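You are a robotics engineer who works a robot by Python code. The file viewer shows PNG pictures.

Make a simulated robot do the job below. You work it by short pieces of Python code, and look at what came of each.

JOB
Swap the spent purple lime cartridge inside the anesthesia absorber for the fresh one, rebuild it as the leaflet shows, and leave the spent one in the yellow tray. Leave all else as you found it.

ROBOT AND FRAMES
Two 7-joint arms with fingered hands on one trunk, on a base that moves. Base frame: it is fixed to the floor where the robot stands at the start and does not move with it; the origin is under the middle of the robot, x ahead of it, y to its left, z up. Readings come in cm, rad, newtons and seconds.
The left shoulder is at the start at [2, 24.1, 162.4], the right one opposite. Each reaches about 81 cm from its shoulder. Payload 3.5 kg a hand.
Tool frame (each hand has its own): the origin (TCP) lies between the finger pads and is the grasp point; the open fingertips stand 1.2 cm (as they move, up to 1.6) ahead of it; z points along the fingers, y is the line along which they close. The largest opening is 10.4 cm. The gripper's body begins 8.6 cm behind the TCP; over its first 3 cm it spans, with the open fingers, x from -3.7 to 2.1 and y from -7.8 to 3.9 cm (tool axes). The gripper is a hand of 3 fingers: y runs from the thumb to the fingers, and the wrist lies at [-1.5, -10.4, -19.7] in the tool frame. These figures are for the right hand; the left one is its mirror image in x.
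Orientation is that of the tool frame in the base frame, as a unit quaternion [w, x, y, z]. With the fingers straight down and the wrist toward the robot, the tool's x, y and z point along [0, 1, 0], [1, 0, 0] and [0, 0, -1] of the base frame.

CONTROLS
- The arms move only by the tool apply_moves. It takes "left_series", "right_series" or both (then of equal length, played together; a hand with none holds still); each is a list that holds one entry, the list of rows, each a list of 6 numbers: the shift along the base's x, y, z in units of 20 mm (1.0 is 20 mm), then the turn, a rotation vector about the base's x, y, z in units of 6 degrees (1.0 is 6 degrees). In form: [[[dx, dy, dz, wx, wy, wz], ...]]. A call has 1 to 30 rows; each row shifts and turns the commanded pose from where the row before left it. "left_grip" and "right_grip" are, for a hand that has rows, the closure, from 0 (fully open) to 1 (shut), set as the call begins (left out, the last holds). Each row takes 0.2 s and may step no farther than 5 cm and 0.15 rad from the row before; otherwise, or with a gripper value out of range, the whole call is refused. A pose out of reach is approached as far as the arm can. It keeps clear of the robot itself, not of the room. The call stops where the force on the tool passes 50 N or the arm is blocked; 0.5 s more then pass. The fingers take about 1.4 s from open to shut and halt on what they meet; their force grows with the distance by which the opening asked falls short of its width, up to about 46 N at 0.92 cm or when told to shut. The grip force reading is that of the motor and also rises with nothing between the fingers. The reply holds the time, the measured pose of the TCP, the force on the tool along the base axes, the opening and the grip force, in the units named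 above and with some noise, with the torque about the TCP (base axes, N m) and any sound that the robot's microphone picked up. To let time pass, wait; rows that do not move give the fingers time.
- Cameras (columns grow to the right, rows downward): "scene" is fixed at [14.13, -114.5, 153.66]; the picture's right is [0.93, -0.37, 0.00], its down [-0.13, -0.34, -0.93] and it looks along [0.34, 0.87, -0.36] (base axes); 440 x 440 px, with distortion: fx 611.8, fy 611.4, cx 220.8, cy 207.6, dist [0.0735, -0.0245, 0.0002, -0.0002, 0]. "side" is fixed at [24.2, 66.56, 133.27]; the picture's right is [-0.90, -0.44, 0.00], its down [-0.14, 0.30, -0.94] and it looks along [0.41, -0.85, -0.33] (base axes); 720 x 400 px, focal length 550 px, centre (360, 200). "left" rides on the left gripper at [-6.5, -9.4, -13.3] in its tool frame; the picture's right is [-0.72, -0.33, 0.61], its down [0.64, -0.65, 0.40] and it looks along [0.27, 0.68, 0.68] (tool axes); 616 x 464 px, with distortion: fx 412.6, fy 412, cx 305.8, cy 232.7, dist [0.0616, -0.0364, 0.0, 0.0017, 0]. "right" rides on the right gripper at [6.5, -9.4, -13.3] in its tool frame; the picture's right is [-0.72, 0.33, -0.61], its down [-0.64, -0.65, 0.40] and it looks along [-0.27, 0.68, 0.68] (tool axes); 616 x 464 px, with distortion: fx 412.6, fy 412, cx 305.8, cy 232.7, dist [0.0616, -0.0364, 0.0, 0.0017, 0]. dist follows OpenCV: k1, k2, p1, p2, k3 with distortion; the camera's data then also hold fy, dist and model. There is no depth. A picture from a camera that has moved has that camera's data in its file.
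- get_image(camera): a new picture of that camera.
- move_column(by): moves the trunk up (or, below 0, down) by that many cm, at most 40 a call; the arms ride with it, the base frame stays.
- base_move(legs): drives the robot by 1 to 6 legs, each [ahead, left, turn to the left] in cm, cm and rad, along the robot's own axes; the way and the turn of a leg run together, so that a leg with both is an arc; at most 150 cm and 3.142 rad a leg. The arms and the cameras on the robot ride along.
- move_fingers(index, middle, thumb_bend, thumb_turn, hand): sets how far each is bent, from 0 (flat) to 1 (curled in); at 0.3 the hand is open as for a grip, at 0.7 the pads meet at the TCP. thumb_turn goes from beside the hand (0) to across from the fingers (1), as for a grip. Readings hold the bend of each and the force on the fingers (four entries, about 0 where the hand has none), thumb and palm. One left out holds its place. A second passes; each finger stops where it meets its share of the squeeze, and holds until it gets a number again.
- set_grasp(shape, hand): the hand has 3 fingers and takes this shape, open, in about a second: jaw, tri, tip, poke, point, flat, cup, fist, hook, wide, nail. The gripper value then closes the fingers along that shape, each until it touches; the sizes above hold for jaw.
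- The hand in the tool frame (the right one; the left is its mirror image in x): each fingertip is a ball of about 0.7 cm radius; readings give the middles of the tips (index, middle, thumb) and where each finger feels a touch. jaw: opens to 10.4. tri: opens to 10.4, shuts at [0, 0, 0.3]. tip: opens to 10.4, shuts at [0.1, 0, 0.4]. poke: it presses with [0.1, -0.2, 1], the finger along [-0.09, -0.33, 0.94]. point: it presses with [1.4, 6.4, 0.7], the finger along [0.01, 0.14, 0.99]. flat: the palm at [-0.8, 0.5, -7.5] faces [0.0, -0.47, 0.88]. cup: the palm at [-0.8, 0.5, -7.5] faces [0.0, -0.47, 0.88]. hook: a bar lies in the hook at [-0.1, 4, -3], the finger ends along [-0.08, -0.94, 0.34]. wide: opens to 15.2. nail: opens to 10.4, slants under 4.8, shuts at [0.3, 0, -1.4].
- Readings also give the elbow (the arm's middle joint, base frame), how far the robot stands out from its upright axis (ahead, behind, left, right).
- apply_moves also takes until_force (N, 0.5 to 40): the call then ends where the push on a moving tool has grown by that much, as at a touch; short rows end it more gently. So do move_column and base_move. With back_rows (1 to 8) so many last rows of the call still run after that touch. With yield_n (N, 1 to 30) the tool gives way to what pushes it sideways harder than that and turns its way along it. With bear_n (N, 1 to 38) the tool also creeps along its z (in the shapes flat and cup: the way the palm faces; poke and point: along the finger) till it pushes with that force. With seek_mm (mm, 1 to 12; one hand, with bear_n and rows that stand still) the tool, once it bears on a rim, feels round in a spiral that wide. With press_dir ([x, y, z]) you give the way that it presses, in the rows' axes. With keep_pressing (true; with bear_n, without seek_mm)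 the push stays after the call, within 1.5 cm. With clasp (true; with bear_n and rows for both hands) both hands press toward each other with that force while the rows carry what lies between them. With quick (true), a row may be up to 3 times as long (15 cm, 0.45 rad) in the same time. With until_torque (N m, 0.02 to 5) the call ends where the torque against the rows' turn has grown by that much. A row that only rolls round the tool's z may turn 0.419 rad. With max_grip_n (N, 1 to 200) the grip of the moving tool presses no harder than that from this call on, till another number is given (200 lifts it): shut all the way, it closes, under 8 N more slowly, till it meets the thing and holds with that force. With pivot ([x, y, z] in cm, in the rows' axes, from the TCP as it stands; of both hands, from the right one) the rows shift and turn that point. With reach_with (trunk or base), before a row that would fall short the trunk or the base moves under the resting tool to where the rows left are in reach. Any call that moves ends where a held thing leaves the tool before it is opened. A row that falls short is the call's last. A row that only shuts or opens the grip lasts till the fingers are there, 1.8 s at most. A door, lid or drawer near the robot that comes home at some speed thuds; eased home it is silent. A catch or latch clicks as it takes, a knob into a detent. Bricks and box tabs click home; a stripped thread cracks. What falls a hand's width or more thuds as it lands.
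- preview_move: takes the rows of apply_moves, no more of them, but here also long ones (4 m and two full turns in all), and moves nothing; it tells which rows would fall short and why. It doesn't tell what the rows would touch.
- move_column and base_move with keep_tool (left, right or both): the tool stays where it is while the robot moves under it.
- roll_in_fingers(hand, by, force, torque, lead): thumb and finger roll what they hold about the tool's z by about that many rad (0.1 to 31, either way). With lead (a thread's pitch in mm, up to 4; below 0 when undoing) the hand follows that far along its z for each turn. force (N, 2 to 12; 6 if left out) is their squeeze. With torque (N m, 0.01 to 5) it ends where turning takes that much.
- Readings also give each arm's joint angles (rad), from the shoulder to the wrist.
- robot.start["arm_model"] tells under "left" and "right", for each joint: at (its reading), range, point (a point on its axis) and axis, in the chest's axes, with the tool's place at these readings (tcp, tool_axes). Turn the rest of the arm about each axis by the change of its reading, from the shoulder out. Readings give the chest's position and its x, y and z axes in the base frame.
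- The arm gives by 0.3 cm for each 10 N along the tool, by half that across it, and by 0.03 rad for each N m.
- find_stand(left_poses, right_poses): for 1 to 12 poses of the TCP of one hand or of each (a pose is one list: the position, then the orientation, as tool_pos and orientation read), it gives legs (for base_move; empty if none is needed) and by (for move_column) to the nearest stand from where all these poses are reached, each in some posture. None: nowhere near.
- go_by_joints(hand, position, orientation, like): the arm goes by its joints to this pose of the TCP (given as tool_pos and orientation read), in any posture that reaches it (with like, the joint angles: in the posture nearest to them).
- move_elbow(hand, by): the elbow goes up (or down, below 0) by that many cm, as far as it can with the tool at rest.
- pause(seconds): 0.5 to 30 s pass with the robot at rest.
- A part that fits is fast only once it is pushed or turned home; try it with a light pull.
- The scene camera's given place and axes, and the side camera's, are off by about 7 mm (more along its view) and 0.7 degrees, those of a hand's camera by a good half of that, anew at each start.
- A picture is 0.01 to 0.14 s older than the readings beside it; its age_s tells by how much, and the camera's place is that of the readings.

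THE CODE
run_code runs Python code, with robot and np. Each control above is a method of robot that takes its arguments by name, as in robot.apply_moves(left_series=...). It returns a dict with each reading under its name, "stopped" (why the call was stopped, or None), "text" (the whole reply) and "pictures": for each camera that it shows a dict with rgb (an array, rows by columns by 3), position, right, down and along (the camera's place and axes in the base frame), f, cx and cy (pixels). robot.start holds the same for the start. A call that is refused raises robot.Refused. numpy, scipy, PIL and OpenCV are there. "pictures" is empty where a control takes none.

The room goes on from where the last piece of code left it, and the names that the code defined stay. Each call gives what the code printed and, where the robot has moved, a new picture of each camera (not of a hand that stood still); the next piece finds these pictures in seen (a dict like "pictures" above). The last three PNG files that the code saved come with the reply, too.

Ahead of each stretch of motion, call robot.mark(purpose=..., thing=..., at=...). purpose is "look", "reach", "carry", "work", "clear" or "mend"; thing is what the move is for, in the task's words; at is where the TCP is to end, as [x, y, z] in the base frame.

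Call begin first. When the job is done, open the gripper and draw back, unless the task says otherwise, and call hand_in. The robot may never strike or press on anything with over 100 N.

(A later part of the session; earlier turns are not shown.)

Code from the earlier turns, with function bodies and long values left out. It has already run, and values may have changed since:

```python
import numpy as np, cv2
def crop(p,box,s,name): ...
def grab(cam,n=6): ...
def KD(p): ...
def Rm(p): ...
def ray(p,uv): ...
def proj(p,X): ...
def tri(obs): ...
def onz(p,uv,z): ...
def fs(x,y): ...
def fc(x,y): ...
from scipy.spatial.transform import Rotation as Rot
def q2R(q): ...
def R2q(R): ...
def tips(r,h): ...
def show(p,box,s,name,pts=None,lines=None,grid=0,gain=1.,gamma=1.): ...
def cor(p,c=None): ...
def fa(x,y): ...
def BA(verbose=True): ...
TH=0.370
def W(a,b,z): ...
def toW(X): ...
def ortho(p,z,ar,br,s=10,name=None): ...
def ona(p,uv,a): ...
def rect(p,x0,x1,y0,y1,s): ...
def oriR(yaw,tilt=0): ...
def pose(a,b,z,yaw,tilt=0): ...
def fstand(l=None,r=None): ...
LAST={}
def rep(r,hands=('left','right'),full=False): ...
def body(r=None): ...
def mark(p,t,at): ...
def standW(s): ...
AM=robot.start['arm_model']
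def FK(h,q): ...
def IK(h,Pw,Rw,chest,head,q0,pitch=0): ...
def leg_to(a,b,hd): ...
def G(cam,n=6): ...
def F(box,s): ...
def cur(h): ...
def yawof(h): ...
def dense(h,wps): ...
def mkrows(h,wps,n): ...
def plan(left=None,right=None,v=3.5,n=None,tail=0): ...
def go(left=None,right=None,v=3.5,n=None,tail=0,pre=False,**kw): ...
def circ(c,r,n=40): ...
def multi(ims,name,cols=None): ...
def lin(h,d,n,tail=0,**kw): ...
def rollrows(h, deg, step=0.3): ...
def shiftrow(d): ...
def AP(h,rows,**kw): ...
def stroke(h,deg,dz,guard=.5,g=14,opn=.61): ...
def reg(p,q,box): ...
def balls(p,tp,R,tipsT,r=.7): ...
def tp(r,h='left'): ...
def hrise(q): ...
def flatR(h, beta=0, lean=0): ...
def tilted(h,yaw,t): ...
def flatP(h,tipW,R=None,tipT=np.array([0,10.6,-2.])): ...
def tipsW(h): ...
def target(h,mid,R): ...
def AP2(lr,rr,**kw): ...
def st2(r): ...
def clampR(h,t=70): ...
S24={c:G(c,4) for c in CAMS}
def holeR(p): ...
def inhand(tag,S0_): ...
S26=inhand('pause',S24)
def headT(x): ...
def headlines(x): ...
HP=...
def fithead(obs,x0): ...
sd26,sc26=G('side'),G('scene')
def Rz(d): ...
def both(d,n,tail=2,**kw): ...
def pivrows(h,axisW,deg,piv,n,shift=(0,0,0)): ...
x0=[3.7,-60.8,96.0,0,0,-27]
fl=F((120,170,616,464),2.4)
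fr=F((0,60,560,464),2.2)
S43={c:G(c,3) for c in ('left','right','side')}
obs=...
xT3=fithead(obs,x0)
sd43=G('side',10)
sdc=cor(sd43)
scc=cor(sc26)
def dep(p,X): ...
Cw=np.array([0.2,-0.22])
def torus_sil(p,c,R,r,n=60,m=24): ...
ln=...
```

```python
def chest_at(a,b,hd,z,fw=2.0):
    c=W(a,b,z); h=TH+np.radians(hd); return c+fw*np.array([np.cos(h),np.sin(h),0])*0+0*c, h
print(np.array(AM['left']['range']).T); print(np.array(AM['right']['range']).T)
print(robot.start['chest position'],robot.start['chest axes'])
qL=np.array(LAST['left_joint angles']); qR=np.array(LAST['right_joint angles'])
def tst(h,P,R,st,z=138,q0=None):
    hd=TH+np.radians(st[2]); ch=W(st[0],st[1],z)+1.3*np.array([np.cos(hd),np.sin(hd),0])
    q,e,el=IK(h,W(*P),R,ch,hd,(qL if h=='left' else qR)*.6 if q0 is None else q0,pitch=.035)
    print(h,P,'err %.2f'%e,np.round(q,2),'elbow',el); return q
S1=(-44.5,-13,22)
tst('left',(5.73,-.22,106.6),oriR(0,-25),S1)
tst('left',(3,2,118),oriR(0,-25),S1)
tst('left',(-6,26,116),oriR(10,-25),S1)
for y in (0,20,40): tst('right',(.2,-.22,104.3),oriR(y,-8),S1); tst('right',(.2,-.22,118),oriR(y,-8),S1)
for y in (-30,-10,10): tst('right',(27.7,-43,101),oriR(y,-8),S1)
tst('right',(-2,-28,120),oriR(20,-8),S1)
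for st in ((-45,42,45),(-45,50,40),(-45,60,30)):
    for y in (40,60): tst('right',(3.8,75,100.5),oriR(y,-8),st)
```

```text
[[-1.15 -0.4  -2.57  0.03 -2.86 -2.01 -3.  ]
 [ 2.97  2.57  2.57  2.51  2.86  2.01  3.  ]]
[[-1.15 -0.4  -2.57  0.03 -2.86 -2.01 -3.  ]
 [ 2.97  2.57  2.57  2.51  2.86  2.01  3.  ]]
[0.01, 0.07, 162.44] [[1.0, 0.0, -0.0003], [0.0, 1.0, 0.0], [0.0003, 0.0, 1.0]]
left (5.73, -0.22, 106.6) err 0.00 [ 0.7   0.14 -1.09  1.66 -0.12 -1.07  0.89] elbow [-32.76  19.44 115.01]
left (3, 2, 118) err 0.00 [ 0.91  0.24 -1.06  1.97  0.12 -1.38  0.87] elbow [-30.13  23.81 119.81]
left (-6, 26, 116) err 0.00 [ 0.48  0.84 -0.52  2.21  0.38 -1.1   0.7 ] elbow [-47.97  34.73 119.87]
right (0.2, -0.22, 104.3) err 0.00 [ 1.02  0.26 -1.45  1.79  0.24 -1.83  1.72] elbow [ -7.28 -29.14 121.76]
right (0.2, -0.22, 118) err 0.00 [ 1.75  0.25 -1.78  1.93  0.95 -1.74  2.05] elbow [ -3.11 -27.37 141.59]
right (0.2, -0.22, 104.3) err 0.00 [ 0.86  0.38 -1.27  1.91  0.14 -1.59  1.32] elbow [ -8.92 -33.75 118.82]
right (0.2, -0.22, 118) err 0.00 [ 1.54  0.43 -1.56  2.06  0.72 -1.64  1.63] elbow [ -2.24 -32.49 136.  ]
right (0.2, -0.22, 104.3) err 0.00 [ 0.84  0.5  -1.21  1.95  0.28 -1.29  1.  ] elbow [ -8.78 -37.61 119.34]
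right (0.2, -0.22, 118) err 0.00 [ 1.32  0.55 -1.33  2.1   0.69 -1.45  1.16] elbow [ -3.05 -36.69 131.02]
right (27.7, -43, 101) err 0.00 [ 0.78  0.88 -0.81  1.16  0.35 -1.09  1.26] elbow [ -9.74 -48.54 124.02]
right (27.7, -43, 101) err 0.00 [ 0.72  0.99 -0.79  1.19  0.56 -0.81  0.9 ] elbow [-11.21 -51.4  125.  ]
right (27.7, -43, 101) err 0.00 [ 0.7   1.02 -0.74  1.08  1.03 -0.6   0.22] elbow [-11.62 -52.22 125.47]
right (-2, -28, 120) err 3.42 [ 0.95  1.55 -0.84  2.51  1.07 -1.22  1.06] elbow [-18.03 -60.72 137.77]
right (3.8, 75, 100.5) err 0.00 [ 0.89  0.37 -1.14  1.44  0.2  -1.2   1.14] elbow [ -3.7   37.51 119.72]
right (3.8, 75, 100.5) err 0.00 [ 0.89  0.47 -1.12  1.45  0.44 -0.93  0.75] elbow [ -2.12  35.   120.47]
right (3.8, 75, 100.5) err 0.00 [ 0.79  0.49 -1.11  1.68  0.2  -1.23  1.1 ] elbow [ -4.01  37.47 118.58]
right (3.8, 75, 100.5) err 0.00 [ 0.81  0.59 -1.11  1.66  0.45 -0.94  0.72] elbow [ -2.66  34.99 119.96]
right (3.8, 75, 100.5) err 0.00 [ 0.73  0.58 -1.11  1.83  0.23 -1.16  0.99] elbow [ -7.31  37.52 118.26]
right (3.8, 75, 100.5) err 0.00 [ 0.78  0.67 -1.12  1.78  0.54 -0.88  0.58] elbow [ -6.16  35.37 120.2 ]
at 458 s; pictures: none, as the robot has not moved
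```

```python
mark('clear','head of the absorber',W(12.5,-49.2,111.5))
r=robot.move_column(by=12); rep(r); body()
def baseW():
    x,y,h=LAST['robot x, y, heading']; ax=LAST['chest axes']; h=np.arctan2(-ax[1][0],ax[1][1]); p=toW([x,y,0]); return p[0],p[1],np.degrees(h-TH)
def rel(P,R,st):
    # pose wanted at stand st -> the same pose relative to the robot where it stands now
    a,b,hd=baseW(); Q=Rot.from_euler('z',np.radians(hd-st[2])).as_matrix()
    p=Q@(np.array(P,float)-[st[0],st[1],0])+[a,b,0]; return (p[0],p[1],p[2],Q@R)
wl=rel((3,2,118),oriR(0,-25),S1); wr=rel((8,-23,115),oriR(25,-8),S1)
print(wl[:3],wr[:3])
go([wl],[wr],pre=True)
print(len(plan([wl],[wr])['left_series'][0]))
```

```text
t 459.7 stopped: None
  left W [ 12.52 -49.35 111.37] yaw 63.4 z [-0.38 -0.78 -0.5 ] F [-0.45 -0.04  0.1 ] M [ 0.01 -0.01 -0.04] gap 4.19 grip 0.0 ff [0.0, 0.1, 0.1, 0.0, 0.0, 0.0] q [0.852, 0.415, -0.283, 1.126, 0.932, -1.824, 1.758] elb [ -7.95 -25.09 123.96]
  right W [ -5.12 -72.66 111.6 ] yaw -116.5 z [ 0.39  0.77 -0.5 ] F [ 0.29 -0.65 -0.5 ] M [ 0.   -0.04  0.  ] gap 4.18 grip 0.0 ff [0.0, 0.1, 0.1, 0.0, 0.0, 0.0] q [0.88, 0.386, -0.792, 1.497, 1.141, -1.609, 2.346] elb [-38.41 -87.32 123.56]
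chest [-45.71 -46.08 140.88] [[0.9949, -0.0987, -0.0221], [0.0988, 0.9951, 0.0], [0.022, -0.0022, 0.9998]] out [62.4, 24.0, 42.2, 41.2] travel [-50.4, 25.1] base [-46.59 -45.73   0.  ] -26.98631215066177
(np.float64(-4.045941357908703), np.float64(-71.63840448194622), np.float64(118.0)) (np.float64(-19.587412335514244), np.float64(-91.84886414649232), np.float64(115.0))
every row is in reach
left fingertips at the last pose, as now bent (base frame): [[101.6, -97.6, 118.7], [102.4, -96.1, 118.8], [97.4, -94.7, 116.5]]
right fingertips at the last pose, as now bent (base frame): [[95.2, -119.9, 114.9], [95.1, -121.6, 114.9], [89.5, -120.2, 114.3]]
22
at 460 s; pictures: scene, right, left, side
```

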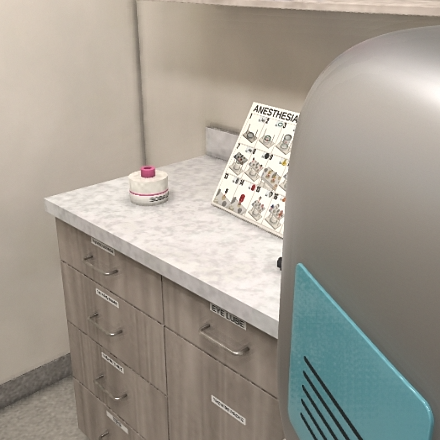

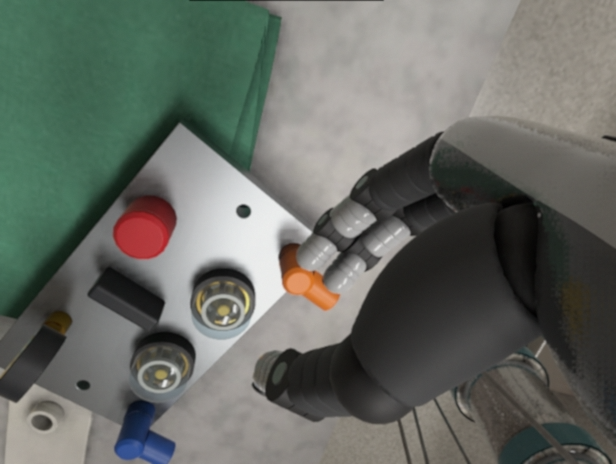

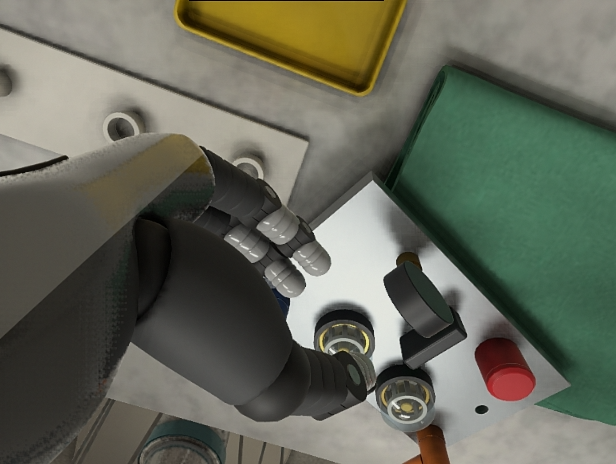

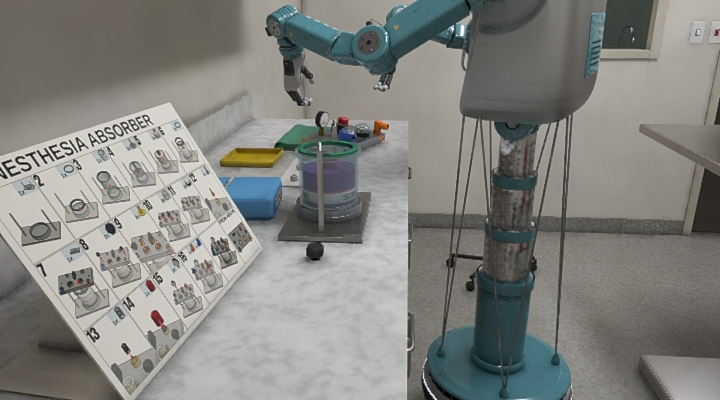

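```python
S44={c:G(c,3) for c in ('left','right','side')}
mark('reach','upper gasket',W(3,2,118))
r=go([wl],[wr])
leg=leg_to(*S1); print(leg)
r=robot.base_move(legs=[leg]); rep(r); body()
```

```text
t 464.5 stopped: None
  left W [ -4.09 -71.57 118.09] yaw -48.9 z [ 0.28 -0.32 -0.9 ] F [-0.95  0.05 -0.2 ] M [-0.01  0.   -0.03] gap 4.19 grip 0.0 ff [0.0, 0.0, 0.1, 0.0, 0.0, 0.1] q [0.939, 0.29, -1.187, 1.92, 0.103, -1.288, 0.998] elb [ -8.57 -30.87 123.5 ]
  right W [-19.7  -91.85 114.91] yaw -23.6 z [ 0.12 -0.05 -0.99] F [-0.29 -0.21 -1.  ] M [-0.01 -0.03 -0.01] gap 4.18 grip 0.1 ff [0.0, 0.1, 0.0, 0.0, 0.0, 0.1] q [0.833, 1.23, -1.005, 2.22, 0.649, -1.107, 1.012] elb [-58.41 -97.62 133.54]
  KEYS {"left joints allow a turn about the tool's z of": [3.84, -1.222], "right joints allow a turn about the tool's z of": [1.92, -3.84]}
[0.7195182834928889, 33.80161469169987, 0.8528350938956638]
t 467.5 stopped: None
  left W [  2.94   2.15 117.88] yaw 0.5 z [ 0.43  0.   -0.9 ] F [ 0.15 -0.17  0.3 ] M [-0.    0.02  0.02] gap 4.19 grip 0.1 ff [0.0, 0.0, 0.0, 0.0, 0.0, 0.0] q [0.937, 0.29, -1.187, 1.922, 0.103, -1.29, 1.002] elb [-31.31  25.16 123.69]
  right W [  7.97 -22.81 114.93] yaw 25.5 z [ 0.12  0.06 -0.99] F [-0.2  -0.24 -0.4 ] M [-0.03 -0.01 -0.02] gap 4.18 grip 0.1 ff [0.1, 0.0, 0.0, 0.1, 0.1, 0.1] q [0.836, 1.229, -1.004, 2.218, 0.651, -1.108, 1.011] elb [-12.85 -55.99 133.33]
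chest [-43.87 -12.66 140.98] [[0.7239, 0.6896, -0.0217], [-0.6898, 0.724, -0.0006], [0.0153, 0.0154, 0.9998]] out [54.5, 24.0, 36.4, 58.7] travel [-50.4, 25.1] base [-44.36 -13.44   0.  ] 22.345354010102106
at 467 s; pictures: scene, right, left, side
```

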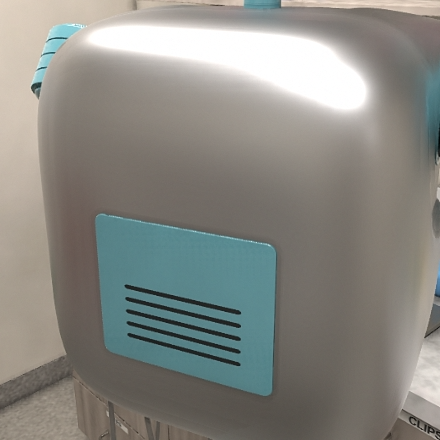

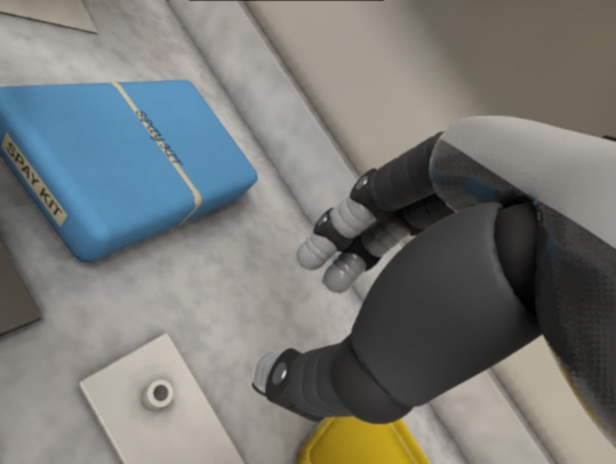

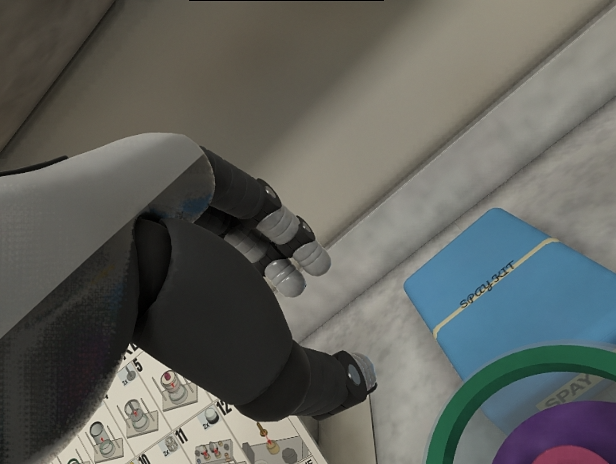

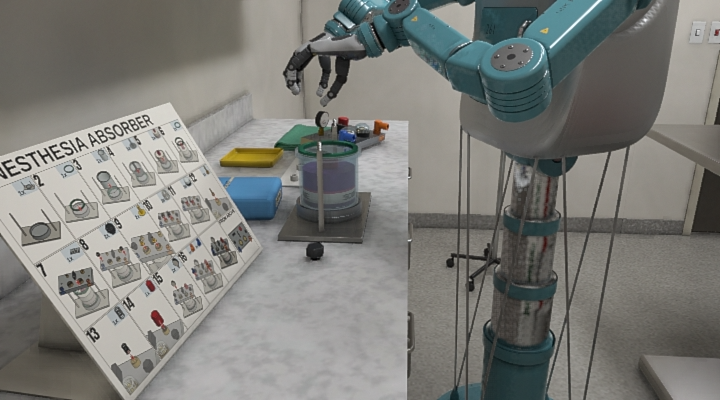

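```python
S45={c:G(c,4) for c in ('left','right','side')}
Lc=cor(S45['left'])
show(Lc,(400,320,616,464),5,'a.png',gamma=.7,grid=20)
show(Lc,(400,320,616,464),5,'b.png',gamma=.7,lines=[circ((.2,-.22,107.1),r,90) for r in (5.0,6.05)]+[circ((.2,-.22,106.2),5.0,90)])
show(cor(S45['side']),(270,20,380,120),9,'c.png',pts=tips(LAST,'left'),gamma=.7)
```

```text
at 467 s; pictures: a.png, b.png, c.png
```

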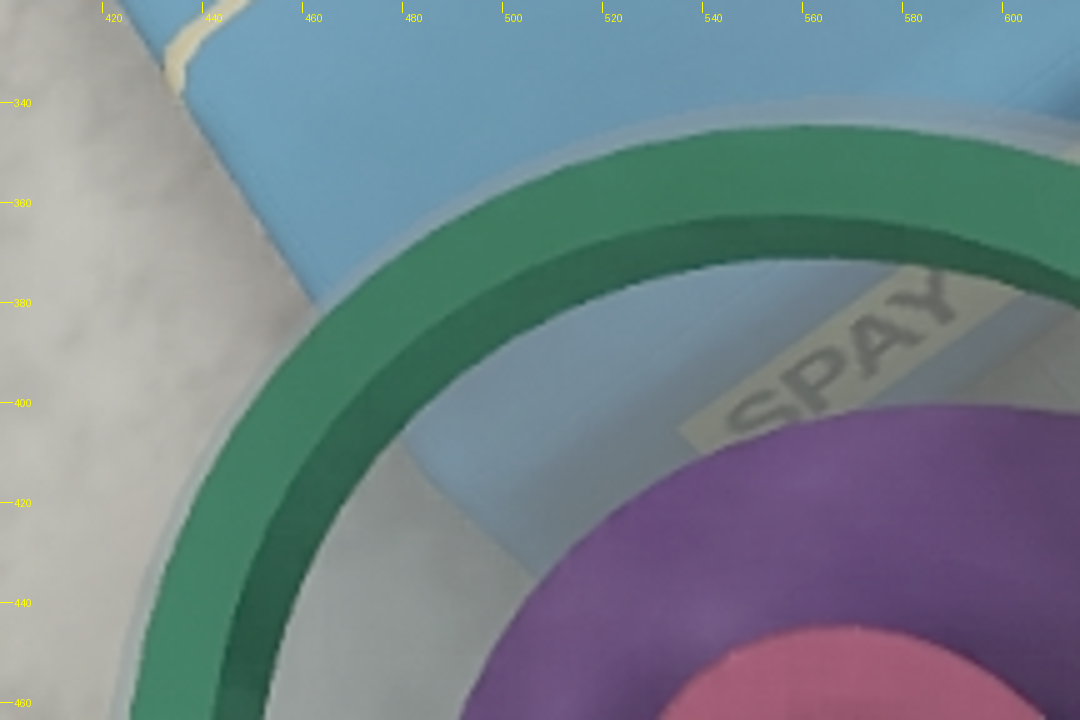

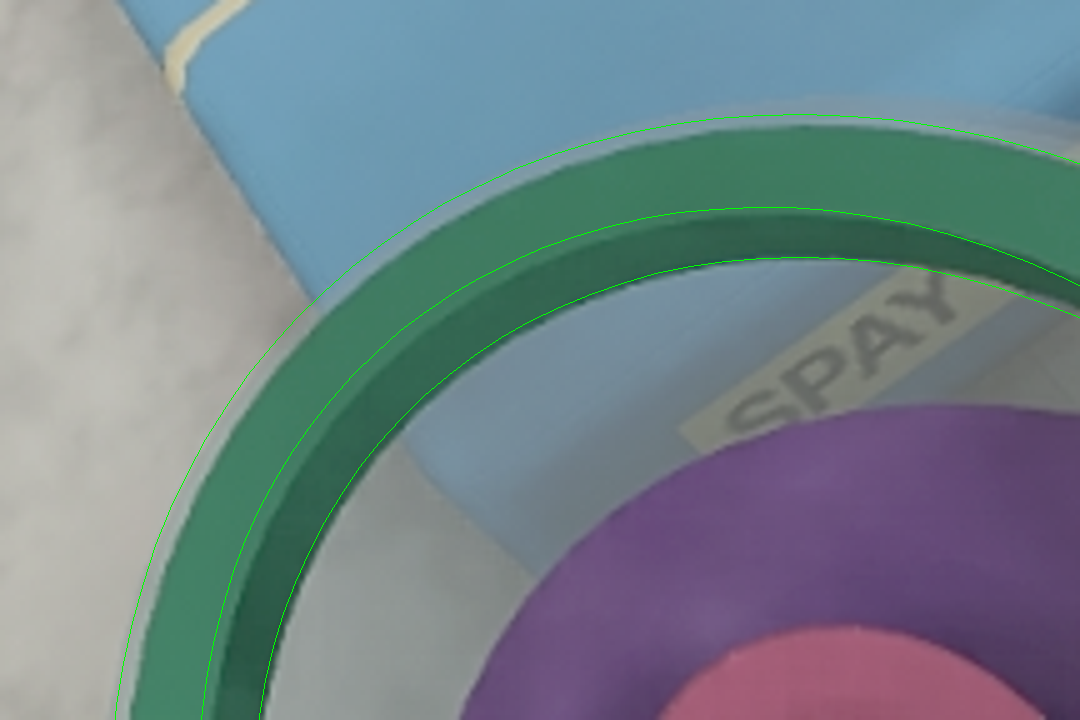

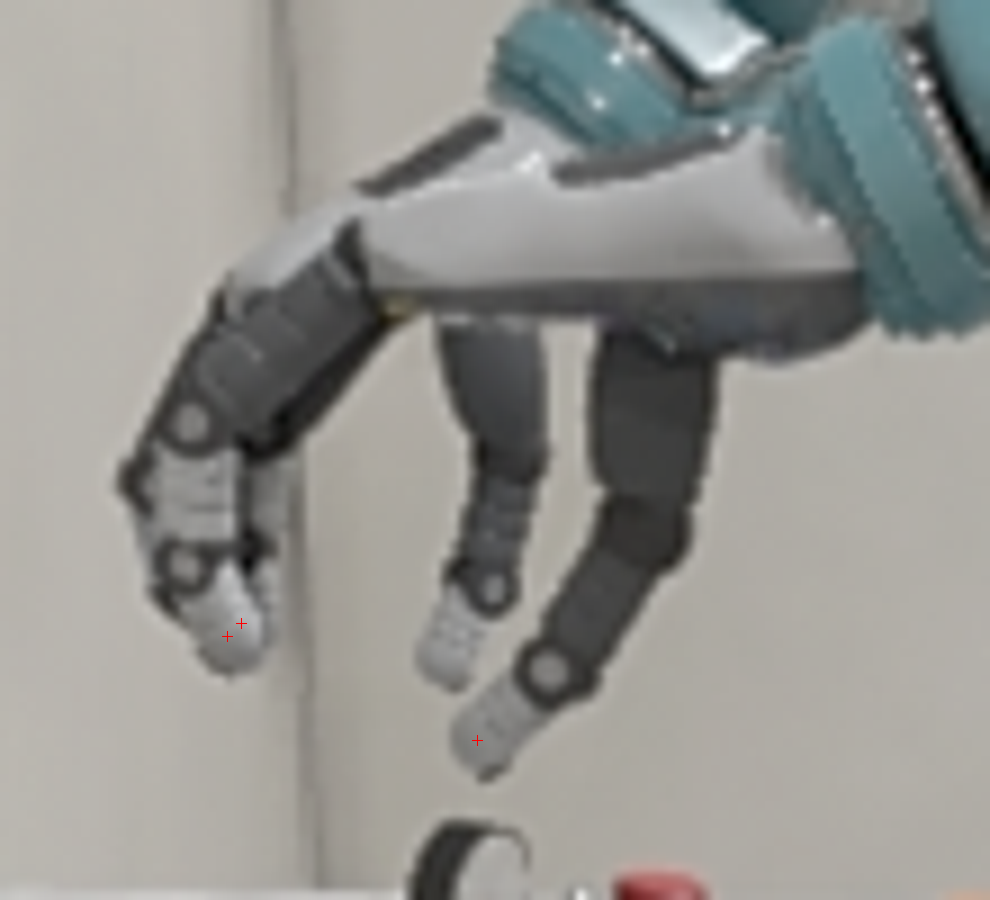

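```python
fa=F((400,320,616,464),5)
E={'out':[(130,715),(165,570),(235,420),(318,318),(440,228),(600,157),(800,125),(940,134),(1075,165)],
'in':[(213,715),(237,585),(295,465),(400,350),(540,263),(680,222),(800,214),(940,238),(1075,293)],
'inb':[(265,715),(287,600),(345,500),(405,432),(520,340),(660,278),(800,258),(930,269),(1075,307)],
'col':[(113,715),(150,560),(225,405),(303,300),(440,202),(600,133),(860,95),(1000,105)],
'cart':[(458,715),(497,625),(580,530),(700,455),(830,415),(950,404),(1075,412)],
'knob':[(657,718),(735,652),(850,625),(950,648),(1045,715)]}
def radii(p,uvs,z,c=(0.2,-.22)):
    P=np.array([toW(onz(p,uv,z)) for uv in uvs]); return np.hypot(P[:,0]-c[0],P[:,1]-c[1])
for k,zs in (('out',(106.8,107.0,107.2)),('in',(106.8,107,107.2)),('inb',(106,106.2,106.4)),('col',(106,106.3,106.6)),('cart',(102.5,102.9)),('knob',(105,105.4))):
    for z in zs: print(k,z,radii(Lc,[fa(*u) for u in E[k]],z))
ln=[circ((.2,-.22,107.05),r,90) for r in (5.0,5.98)]+[circ((.2,-.22,106.25),r,90) for r in (5.0,5.98,6.65)]+[circ((.2,-.22,105.3),6.65,90)]
show(scc,(328,212,418,268),12,'a.png',lines=ln,gamma=.8)
show(scc,(328,212,418,268),12,'b.png',gamma=.8)
show(cor(sd43),(288,132,368,168),14,'c.png',lines=ln,gamma=.8)
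```

```text
out 106.8 [6.11 6.09 6.14 6.13 6.08 6.09 6.12 6.13 6.14]
out 107.0 [5.95 5.92 5.95 5.94 5.89 5.93 5.99 6.03 6.06]
out 107.2 [5.79 5.74 5.76 5.75 5.71 5.77 5.86 5.92 5.98]
in 106.8 [5.1  5.16 5.15 5.1  5.09 5.11 5.12 5.07 5.01]
in 107 [4.95 4.99 4.97 4.92 4.93 4.96 5.   4.98 4.95]
in 107.2 [4.8  4.82 4.79 4.74 4.77 4.83 4.88 4.9  4.9 ]
inb 106 [5.08 5.18 5.1  5.03 5.03 5.09 5.11 5.11 5.14]
inb 106.2 [4.94 5.02 4.92 4.85 4.86 4.94 4.99 5.01 5.08]
inb 106.4 [4.79 4.85 4.75 4.68 4.7  4.8  4.87 4.92 5.01]
col 106 [6.98 7.05 7.14 7.24 7.12 7.05 7.   6.99]
col 106.3 [6.73 6.78 6.85 6.95 6.84 6.8  6.8  6.82]
col 106.6 [6.48 6.51 6.56 6.65 6.56 6.55 6.61 6.66]
cart 102.5 [5.46 5.55 5.54 5.5  5.49 5.49 5.52]
cart 102.9 [5.17 5.25 5.23 5.22 5.23 5.27 5.34]
knob 105 [1.83 1.82 1.93 2.03 2.11]
knob 105.4 [1.57 1.57 1.78 1.97 2.15]
at 467 s; pictures: a.png, b.png, c.png
```

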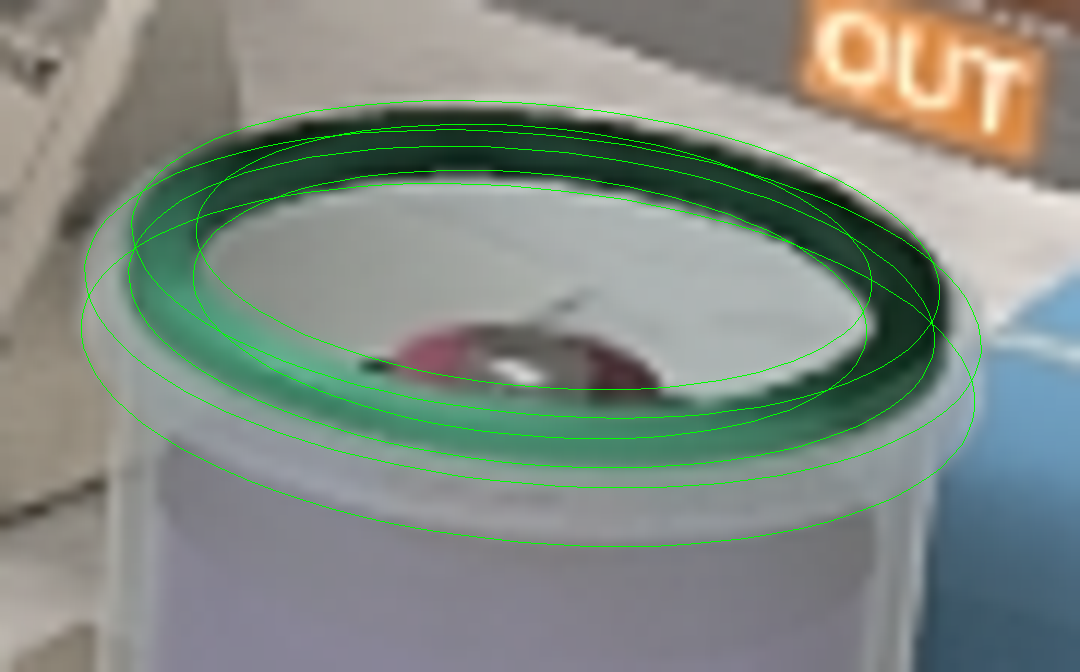

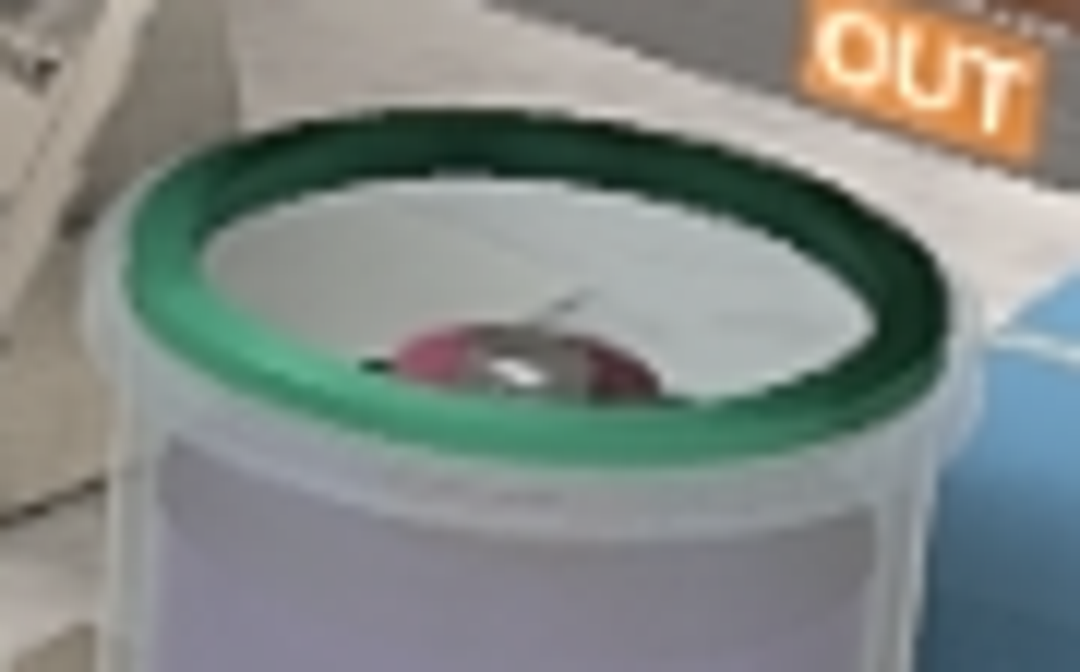

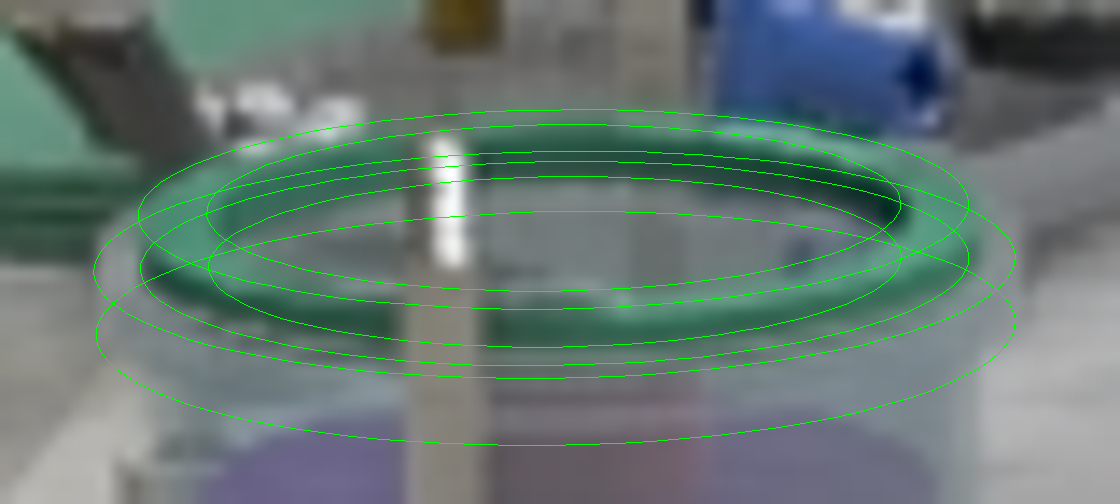

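```python
mark('reach','upper gasket',W(5.7,0.05,106.3))
r=robot.set_grasp(shape='nail',hand='left'); LAST.update({k:v for k,v in r.items() if k!='pictures'}); tp(r)
r=go(left=[(5.7,0.05,109.3,oriR(0,0))],v=2.0,tail=1,left_grip=.72); tp(r); print(r['left_bend'],tipsW('left'))
S46={c:G(c,4) for c in ('left','side')}
Lc=cor(S46['left'])
GL=[circ((.2,-.22,106.95),r_,90) for r_ in (5.0,6.0)]+[circ((.2,-.22,106.5),6.65,90)]
show(Lc,(230,190,530,464),3.6,'a.png',gamma=.7,lines=GL,pts=tips(LAST,'left'))
show(cor(S46['side']),(265,85,365,175),10,'b.png',pts=tips(LAST,'left'),gamma=.7)
```

```text
tips [[0.05, 5.78, 0.31], [0.93, -0.36, -4.38], [-0.08, -5.84, 0.23]] ff [0.1, 0.0, 0.1, 0.1, 0.0, 0.0] touch None mean [0. 0. 0.]
t 470.7 stopped: None
  left W [  5.58  -0.01 109.3 ] yaw -0.0 z [ 0.  0. -1.] F [ 0.59  0.41 -0.2 ] M [ 0.01 -0.    0.  ] gap 3.03 grip 0.1 ff [0.0, 0.1, 0.0, 0.0, 0.0, 0.0] q [1.019, 0.038, -1.171, 1.368, 0.476, -1.29, 0.773] elb [-26.68  18.94 125.47]
  KEYS {"left joints allow a turn about the tool's z of": [1.396, -1.047]}
    tips [[-0.17, 2.22, -1.38], [0.92, -0.39, -4.86], [-0.27, -2.23, -1.56]] ff [0.0, 0.1, 0.0, 0.0, 0.0, 0.0] touch None mean [0. 0. 0.]
[0.71, 0.93, 0.5, 1.0] [[  7.8   -0.19 110.69]
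 [  5.17   0.89 114.16]
 [  3.35  -0.28 110.85]]
at 471 s; pictures: scene, left, side, a.png, b.png
```

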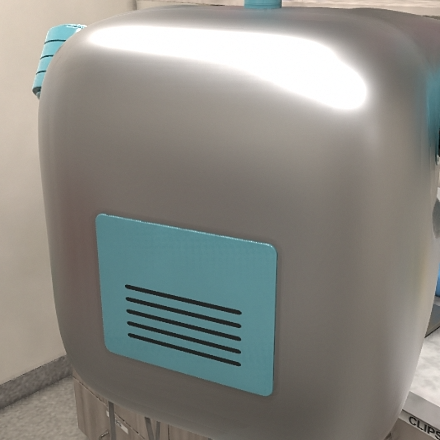

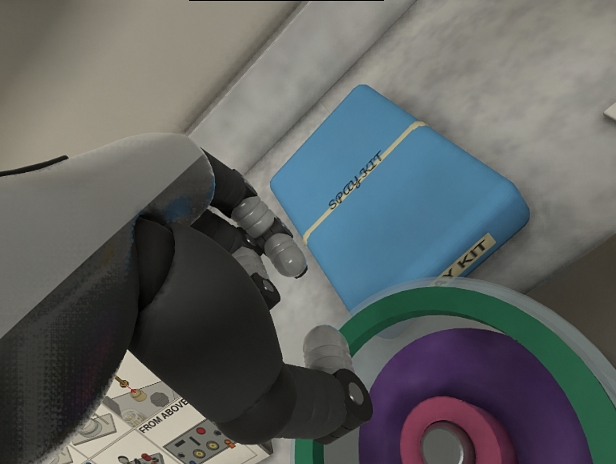

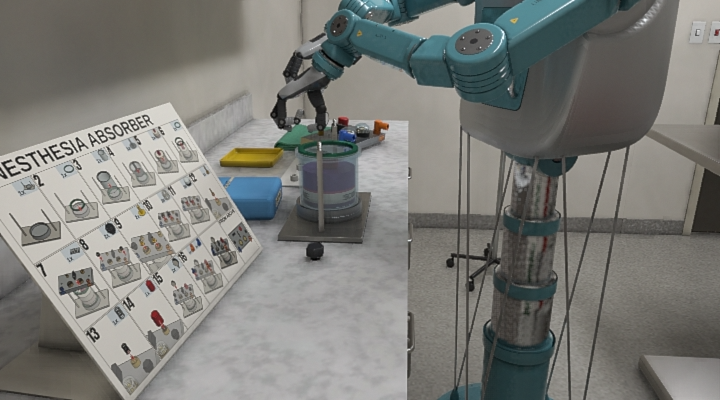

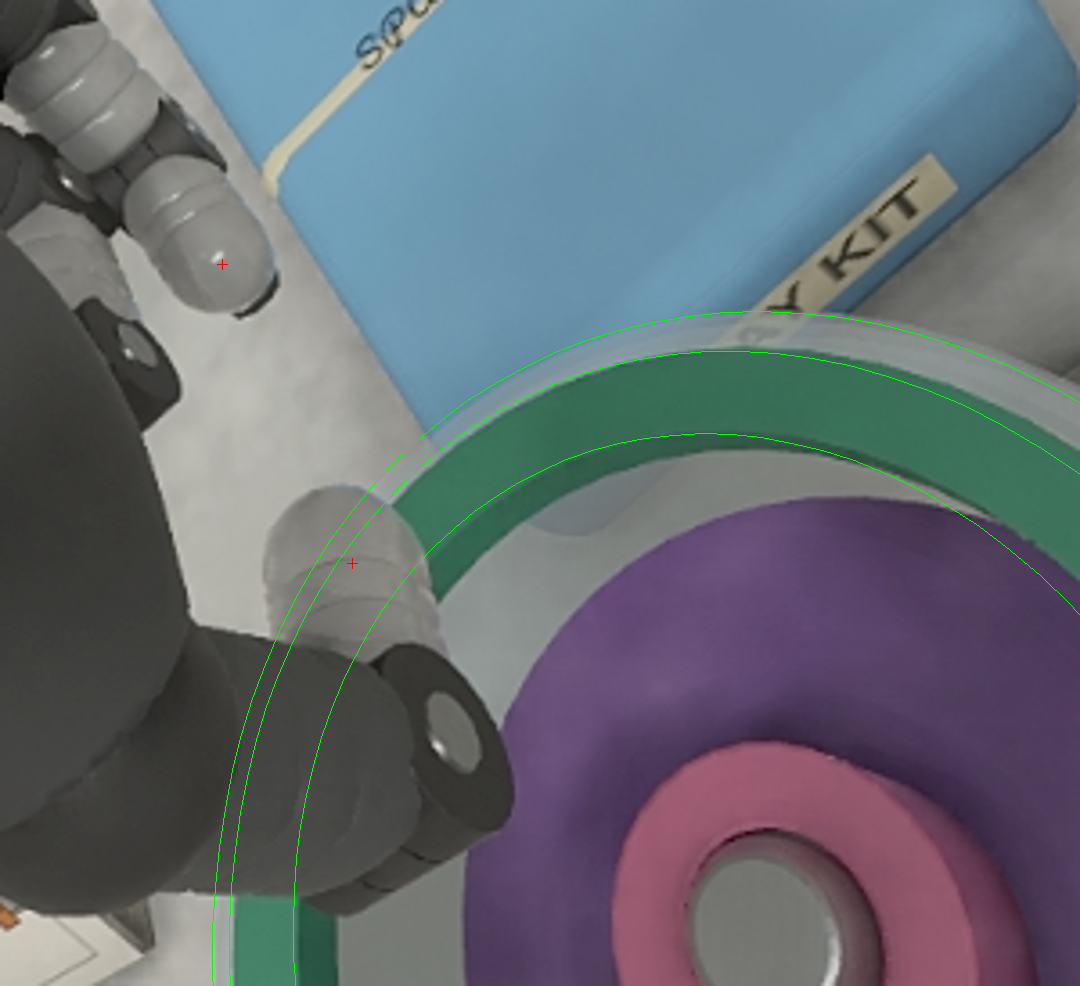

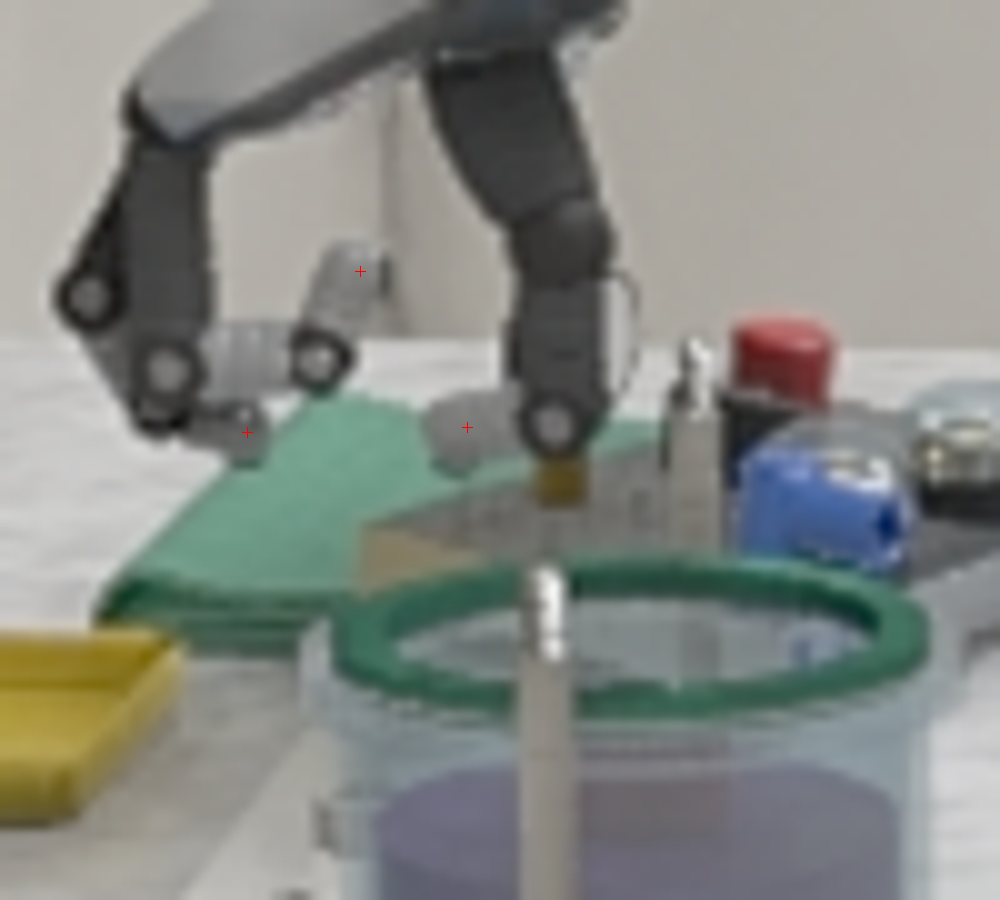

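```python
r=go(left=[(5.68,0.02,106.7,oriR(0,-8))],v=1.0,tail=1,left_grip=.83); tp(r); print(tipsW('left'))
S47={c:G(c,4) for c in ('left','side')}
Lc=cor(S47['left'])
show(Lc,(230,200,430,400),5,'a.png',gamma=.7,lines=GL,pts=tips(LAST,'left'))
show(cor(S47['side']),(270,105,350,175),12,'b.png',pts=tips(LAST,'left'),gamma=.7)
```

```text
t 472.4 stopped: None
  left W [  5.62   0.19 106.74] yaw -0.0 z [ 0.14  0.   -0.99] F [-0.58  0.44  0.2 ] M [ 0.01  0.01 -0.01] gap 1.73 grip 0.0 ff [0.0, 0.0, 0.1, 0.0, 0.0, 0.0] q [0.937, 0.099, -1.23, 1.442, 0.309, -1.159, 0.876] elb [-28.42  19.76 123.21]
  KEYS {"left joints allow a turn about the tool's z of": [1.571, -1.222]}
    tips [[-0.35, 1.65, -1.36], [0.94, -0.36, -4.68], [-0.16, -1.7, -1.52]] ff [0.0, 0.0, 0.1, 0.0, 0.0, 0.0] touch None mean [0. 0. 0.]
[[  7.07  -0.16 108.31]
 [  4.63   1.13 111.33]
 [  3.73   0.03 108.02]]
at 472 s; pictures: scene, left, side, a.png, b.png
```

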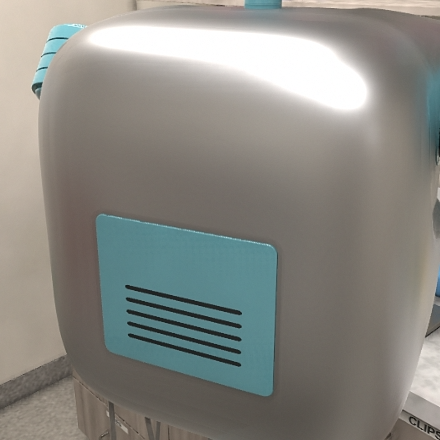

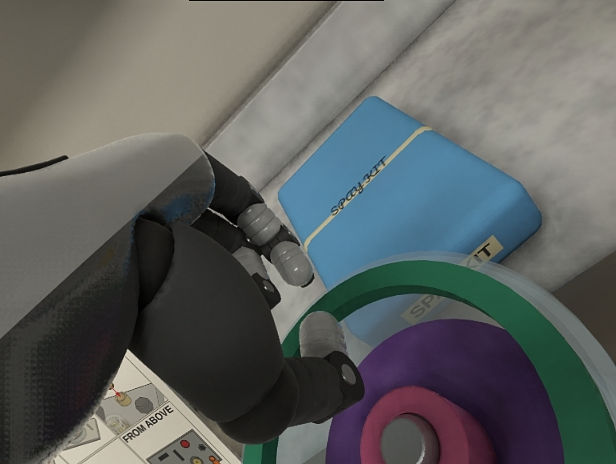

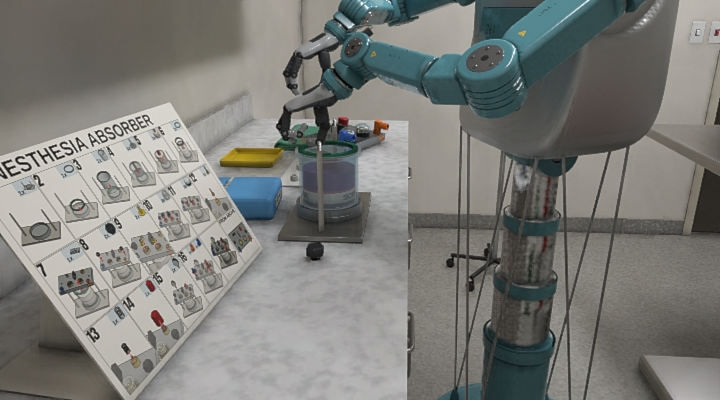

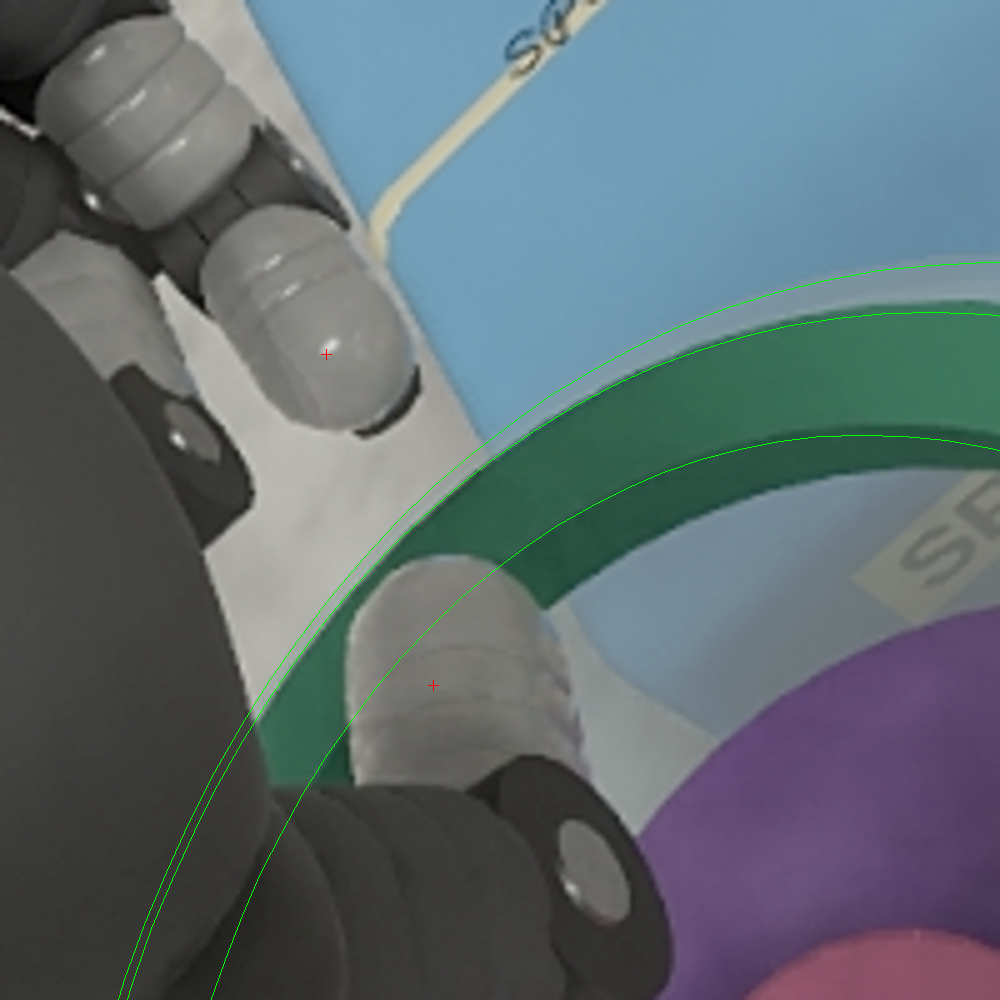

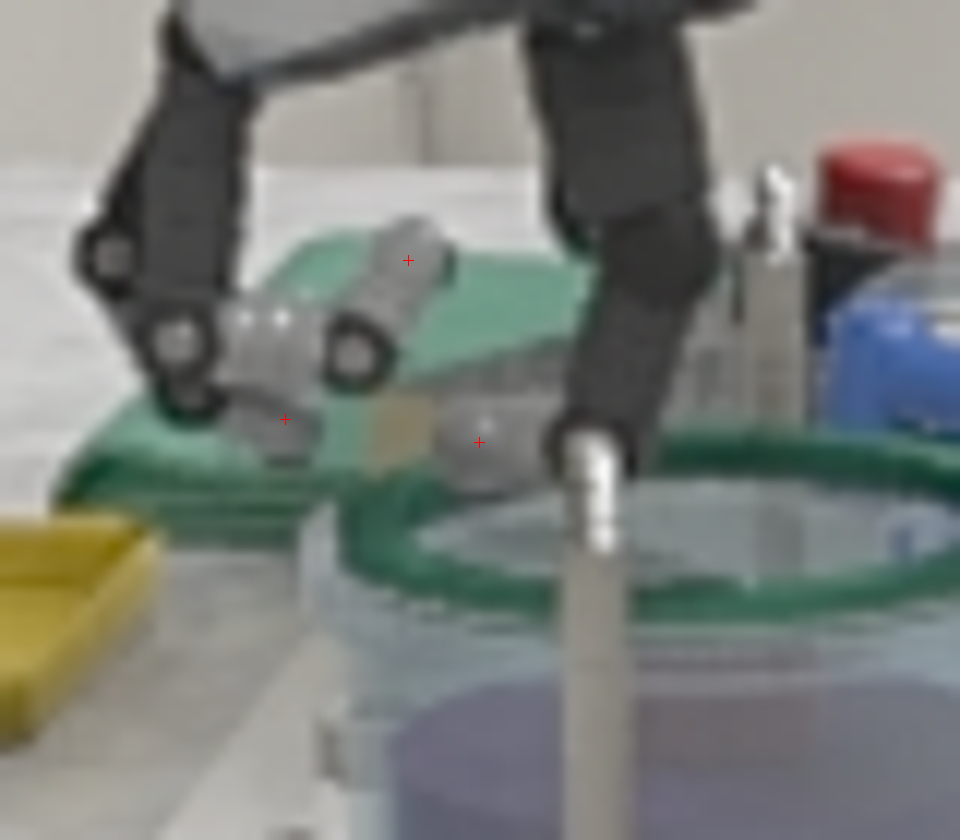

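```python
rows=[shiftrow((-.09,-.07,-.1)),shiftrow((-.09,-.07,-.12))]+[shiftrow((0,0,-.11))]*10
r=AP('left',rows,until_force=2.0); tp(r); print(tipsW('left'))
S48={c:G(c,4) for c in ('left','side')}
show(cor(S48['left']),(230,200,430,400),5,'a.png',gamma=.7,lines=GL,pts=tips(LAST,'left'))
show(cor(S48['side']),(270,105,350,175),12,'b.png',pts=tips(LAST,'left'),gamma=.7)
```

```text
t475.3 [  5.51  -0.   105.75] yaw -0.0 F [-0.64  1.11  1.3 ] M [-0.05  0.01 -0.01] gap 1.75 g 0.0 q [ 0.92  0.09 -1.24  1.43  0.29 -1.14  0.88] stopped in row 12 (left hand): the force on the tool changed by as much as was asked; the commanded pose now lies on the row's line, as far along as the tool got  []
    tips [[-0.35, 1.65, -1.36], [0.94, -0.36, -4.68], [-0.16, -1.7, -1.52]] ff [0.8, 0.0, 0.0, 0.0, 0.0, 0.0] touch [[-0.71, 1.25, -0.69], None, None] mean [0. 0. 0.]
[[  6.97  -0.35 107.32]
 [  4.53   0.94 110.34]
 [  3.62  -0.16 107.03]]
at 475 s; pictures: scene, left, side, a.png, b.png
```

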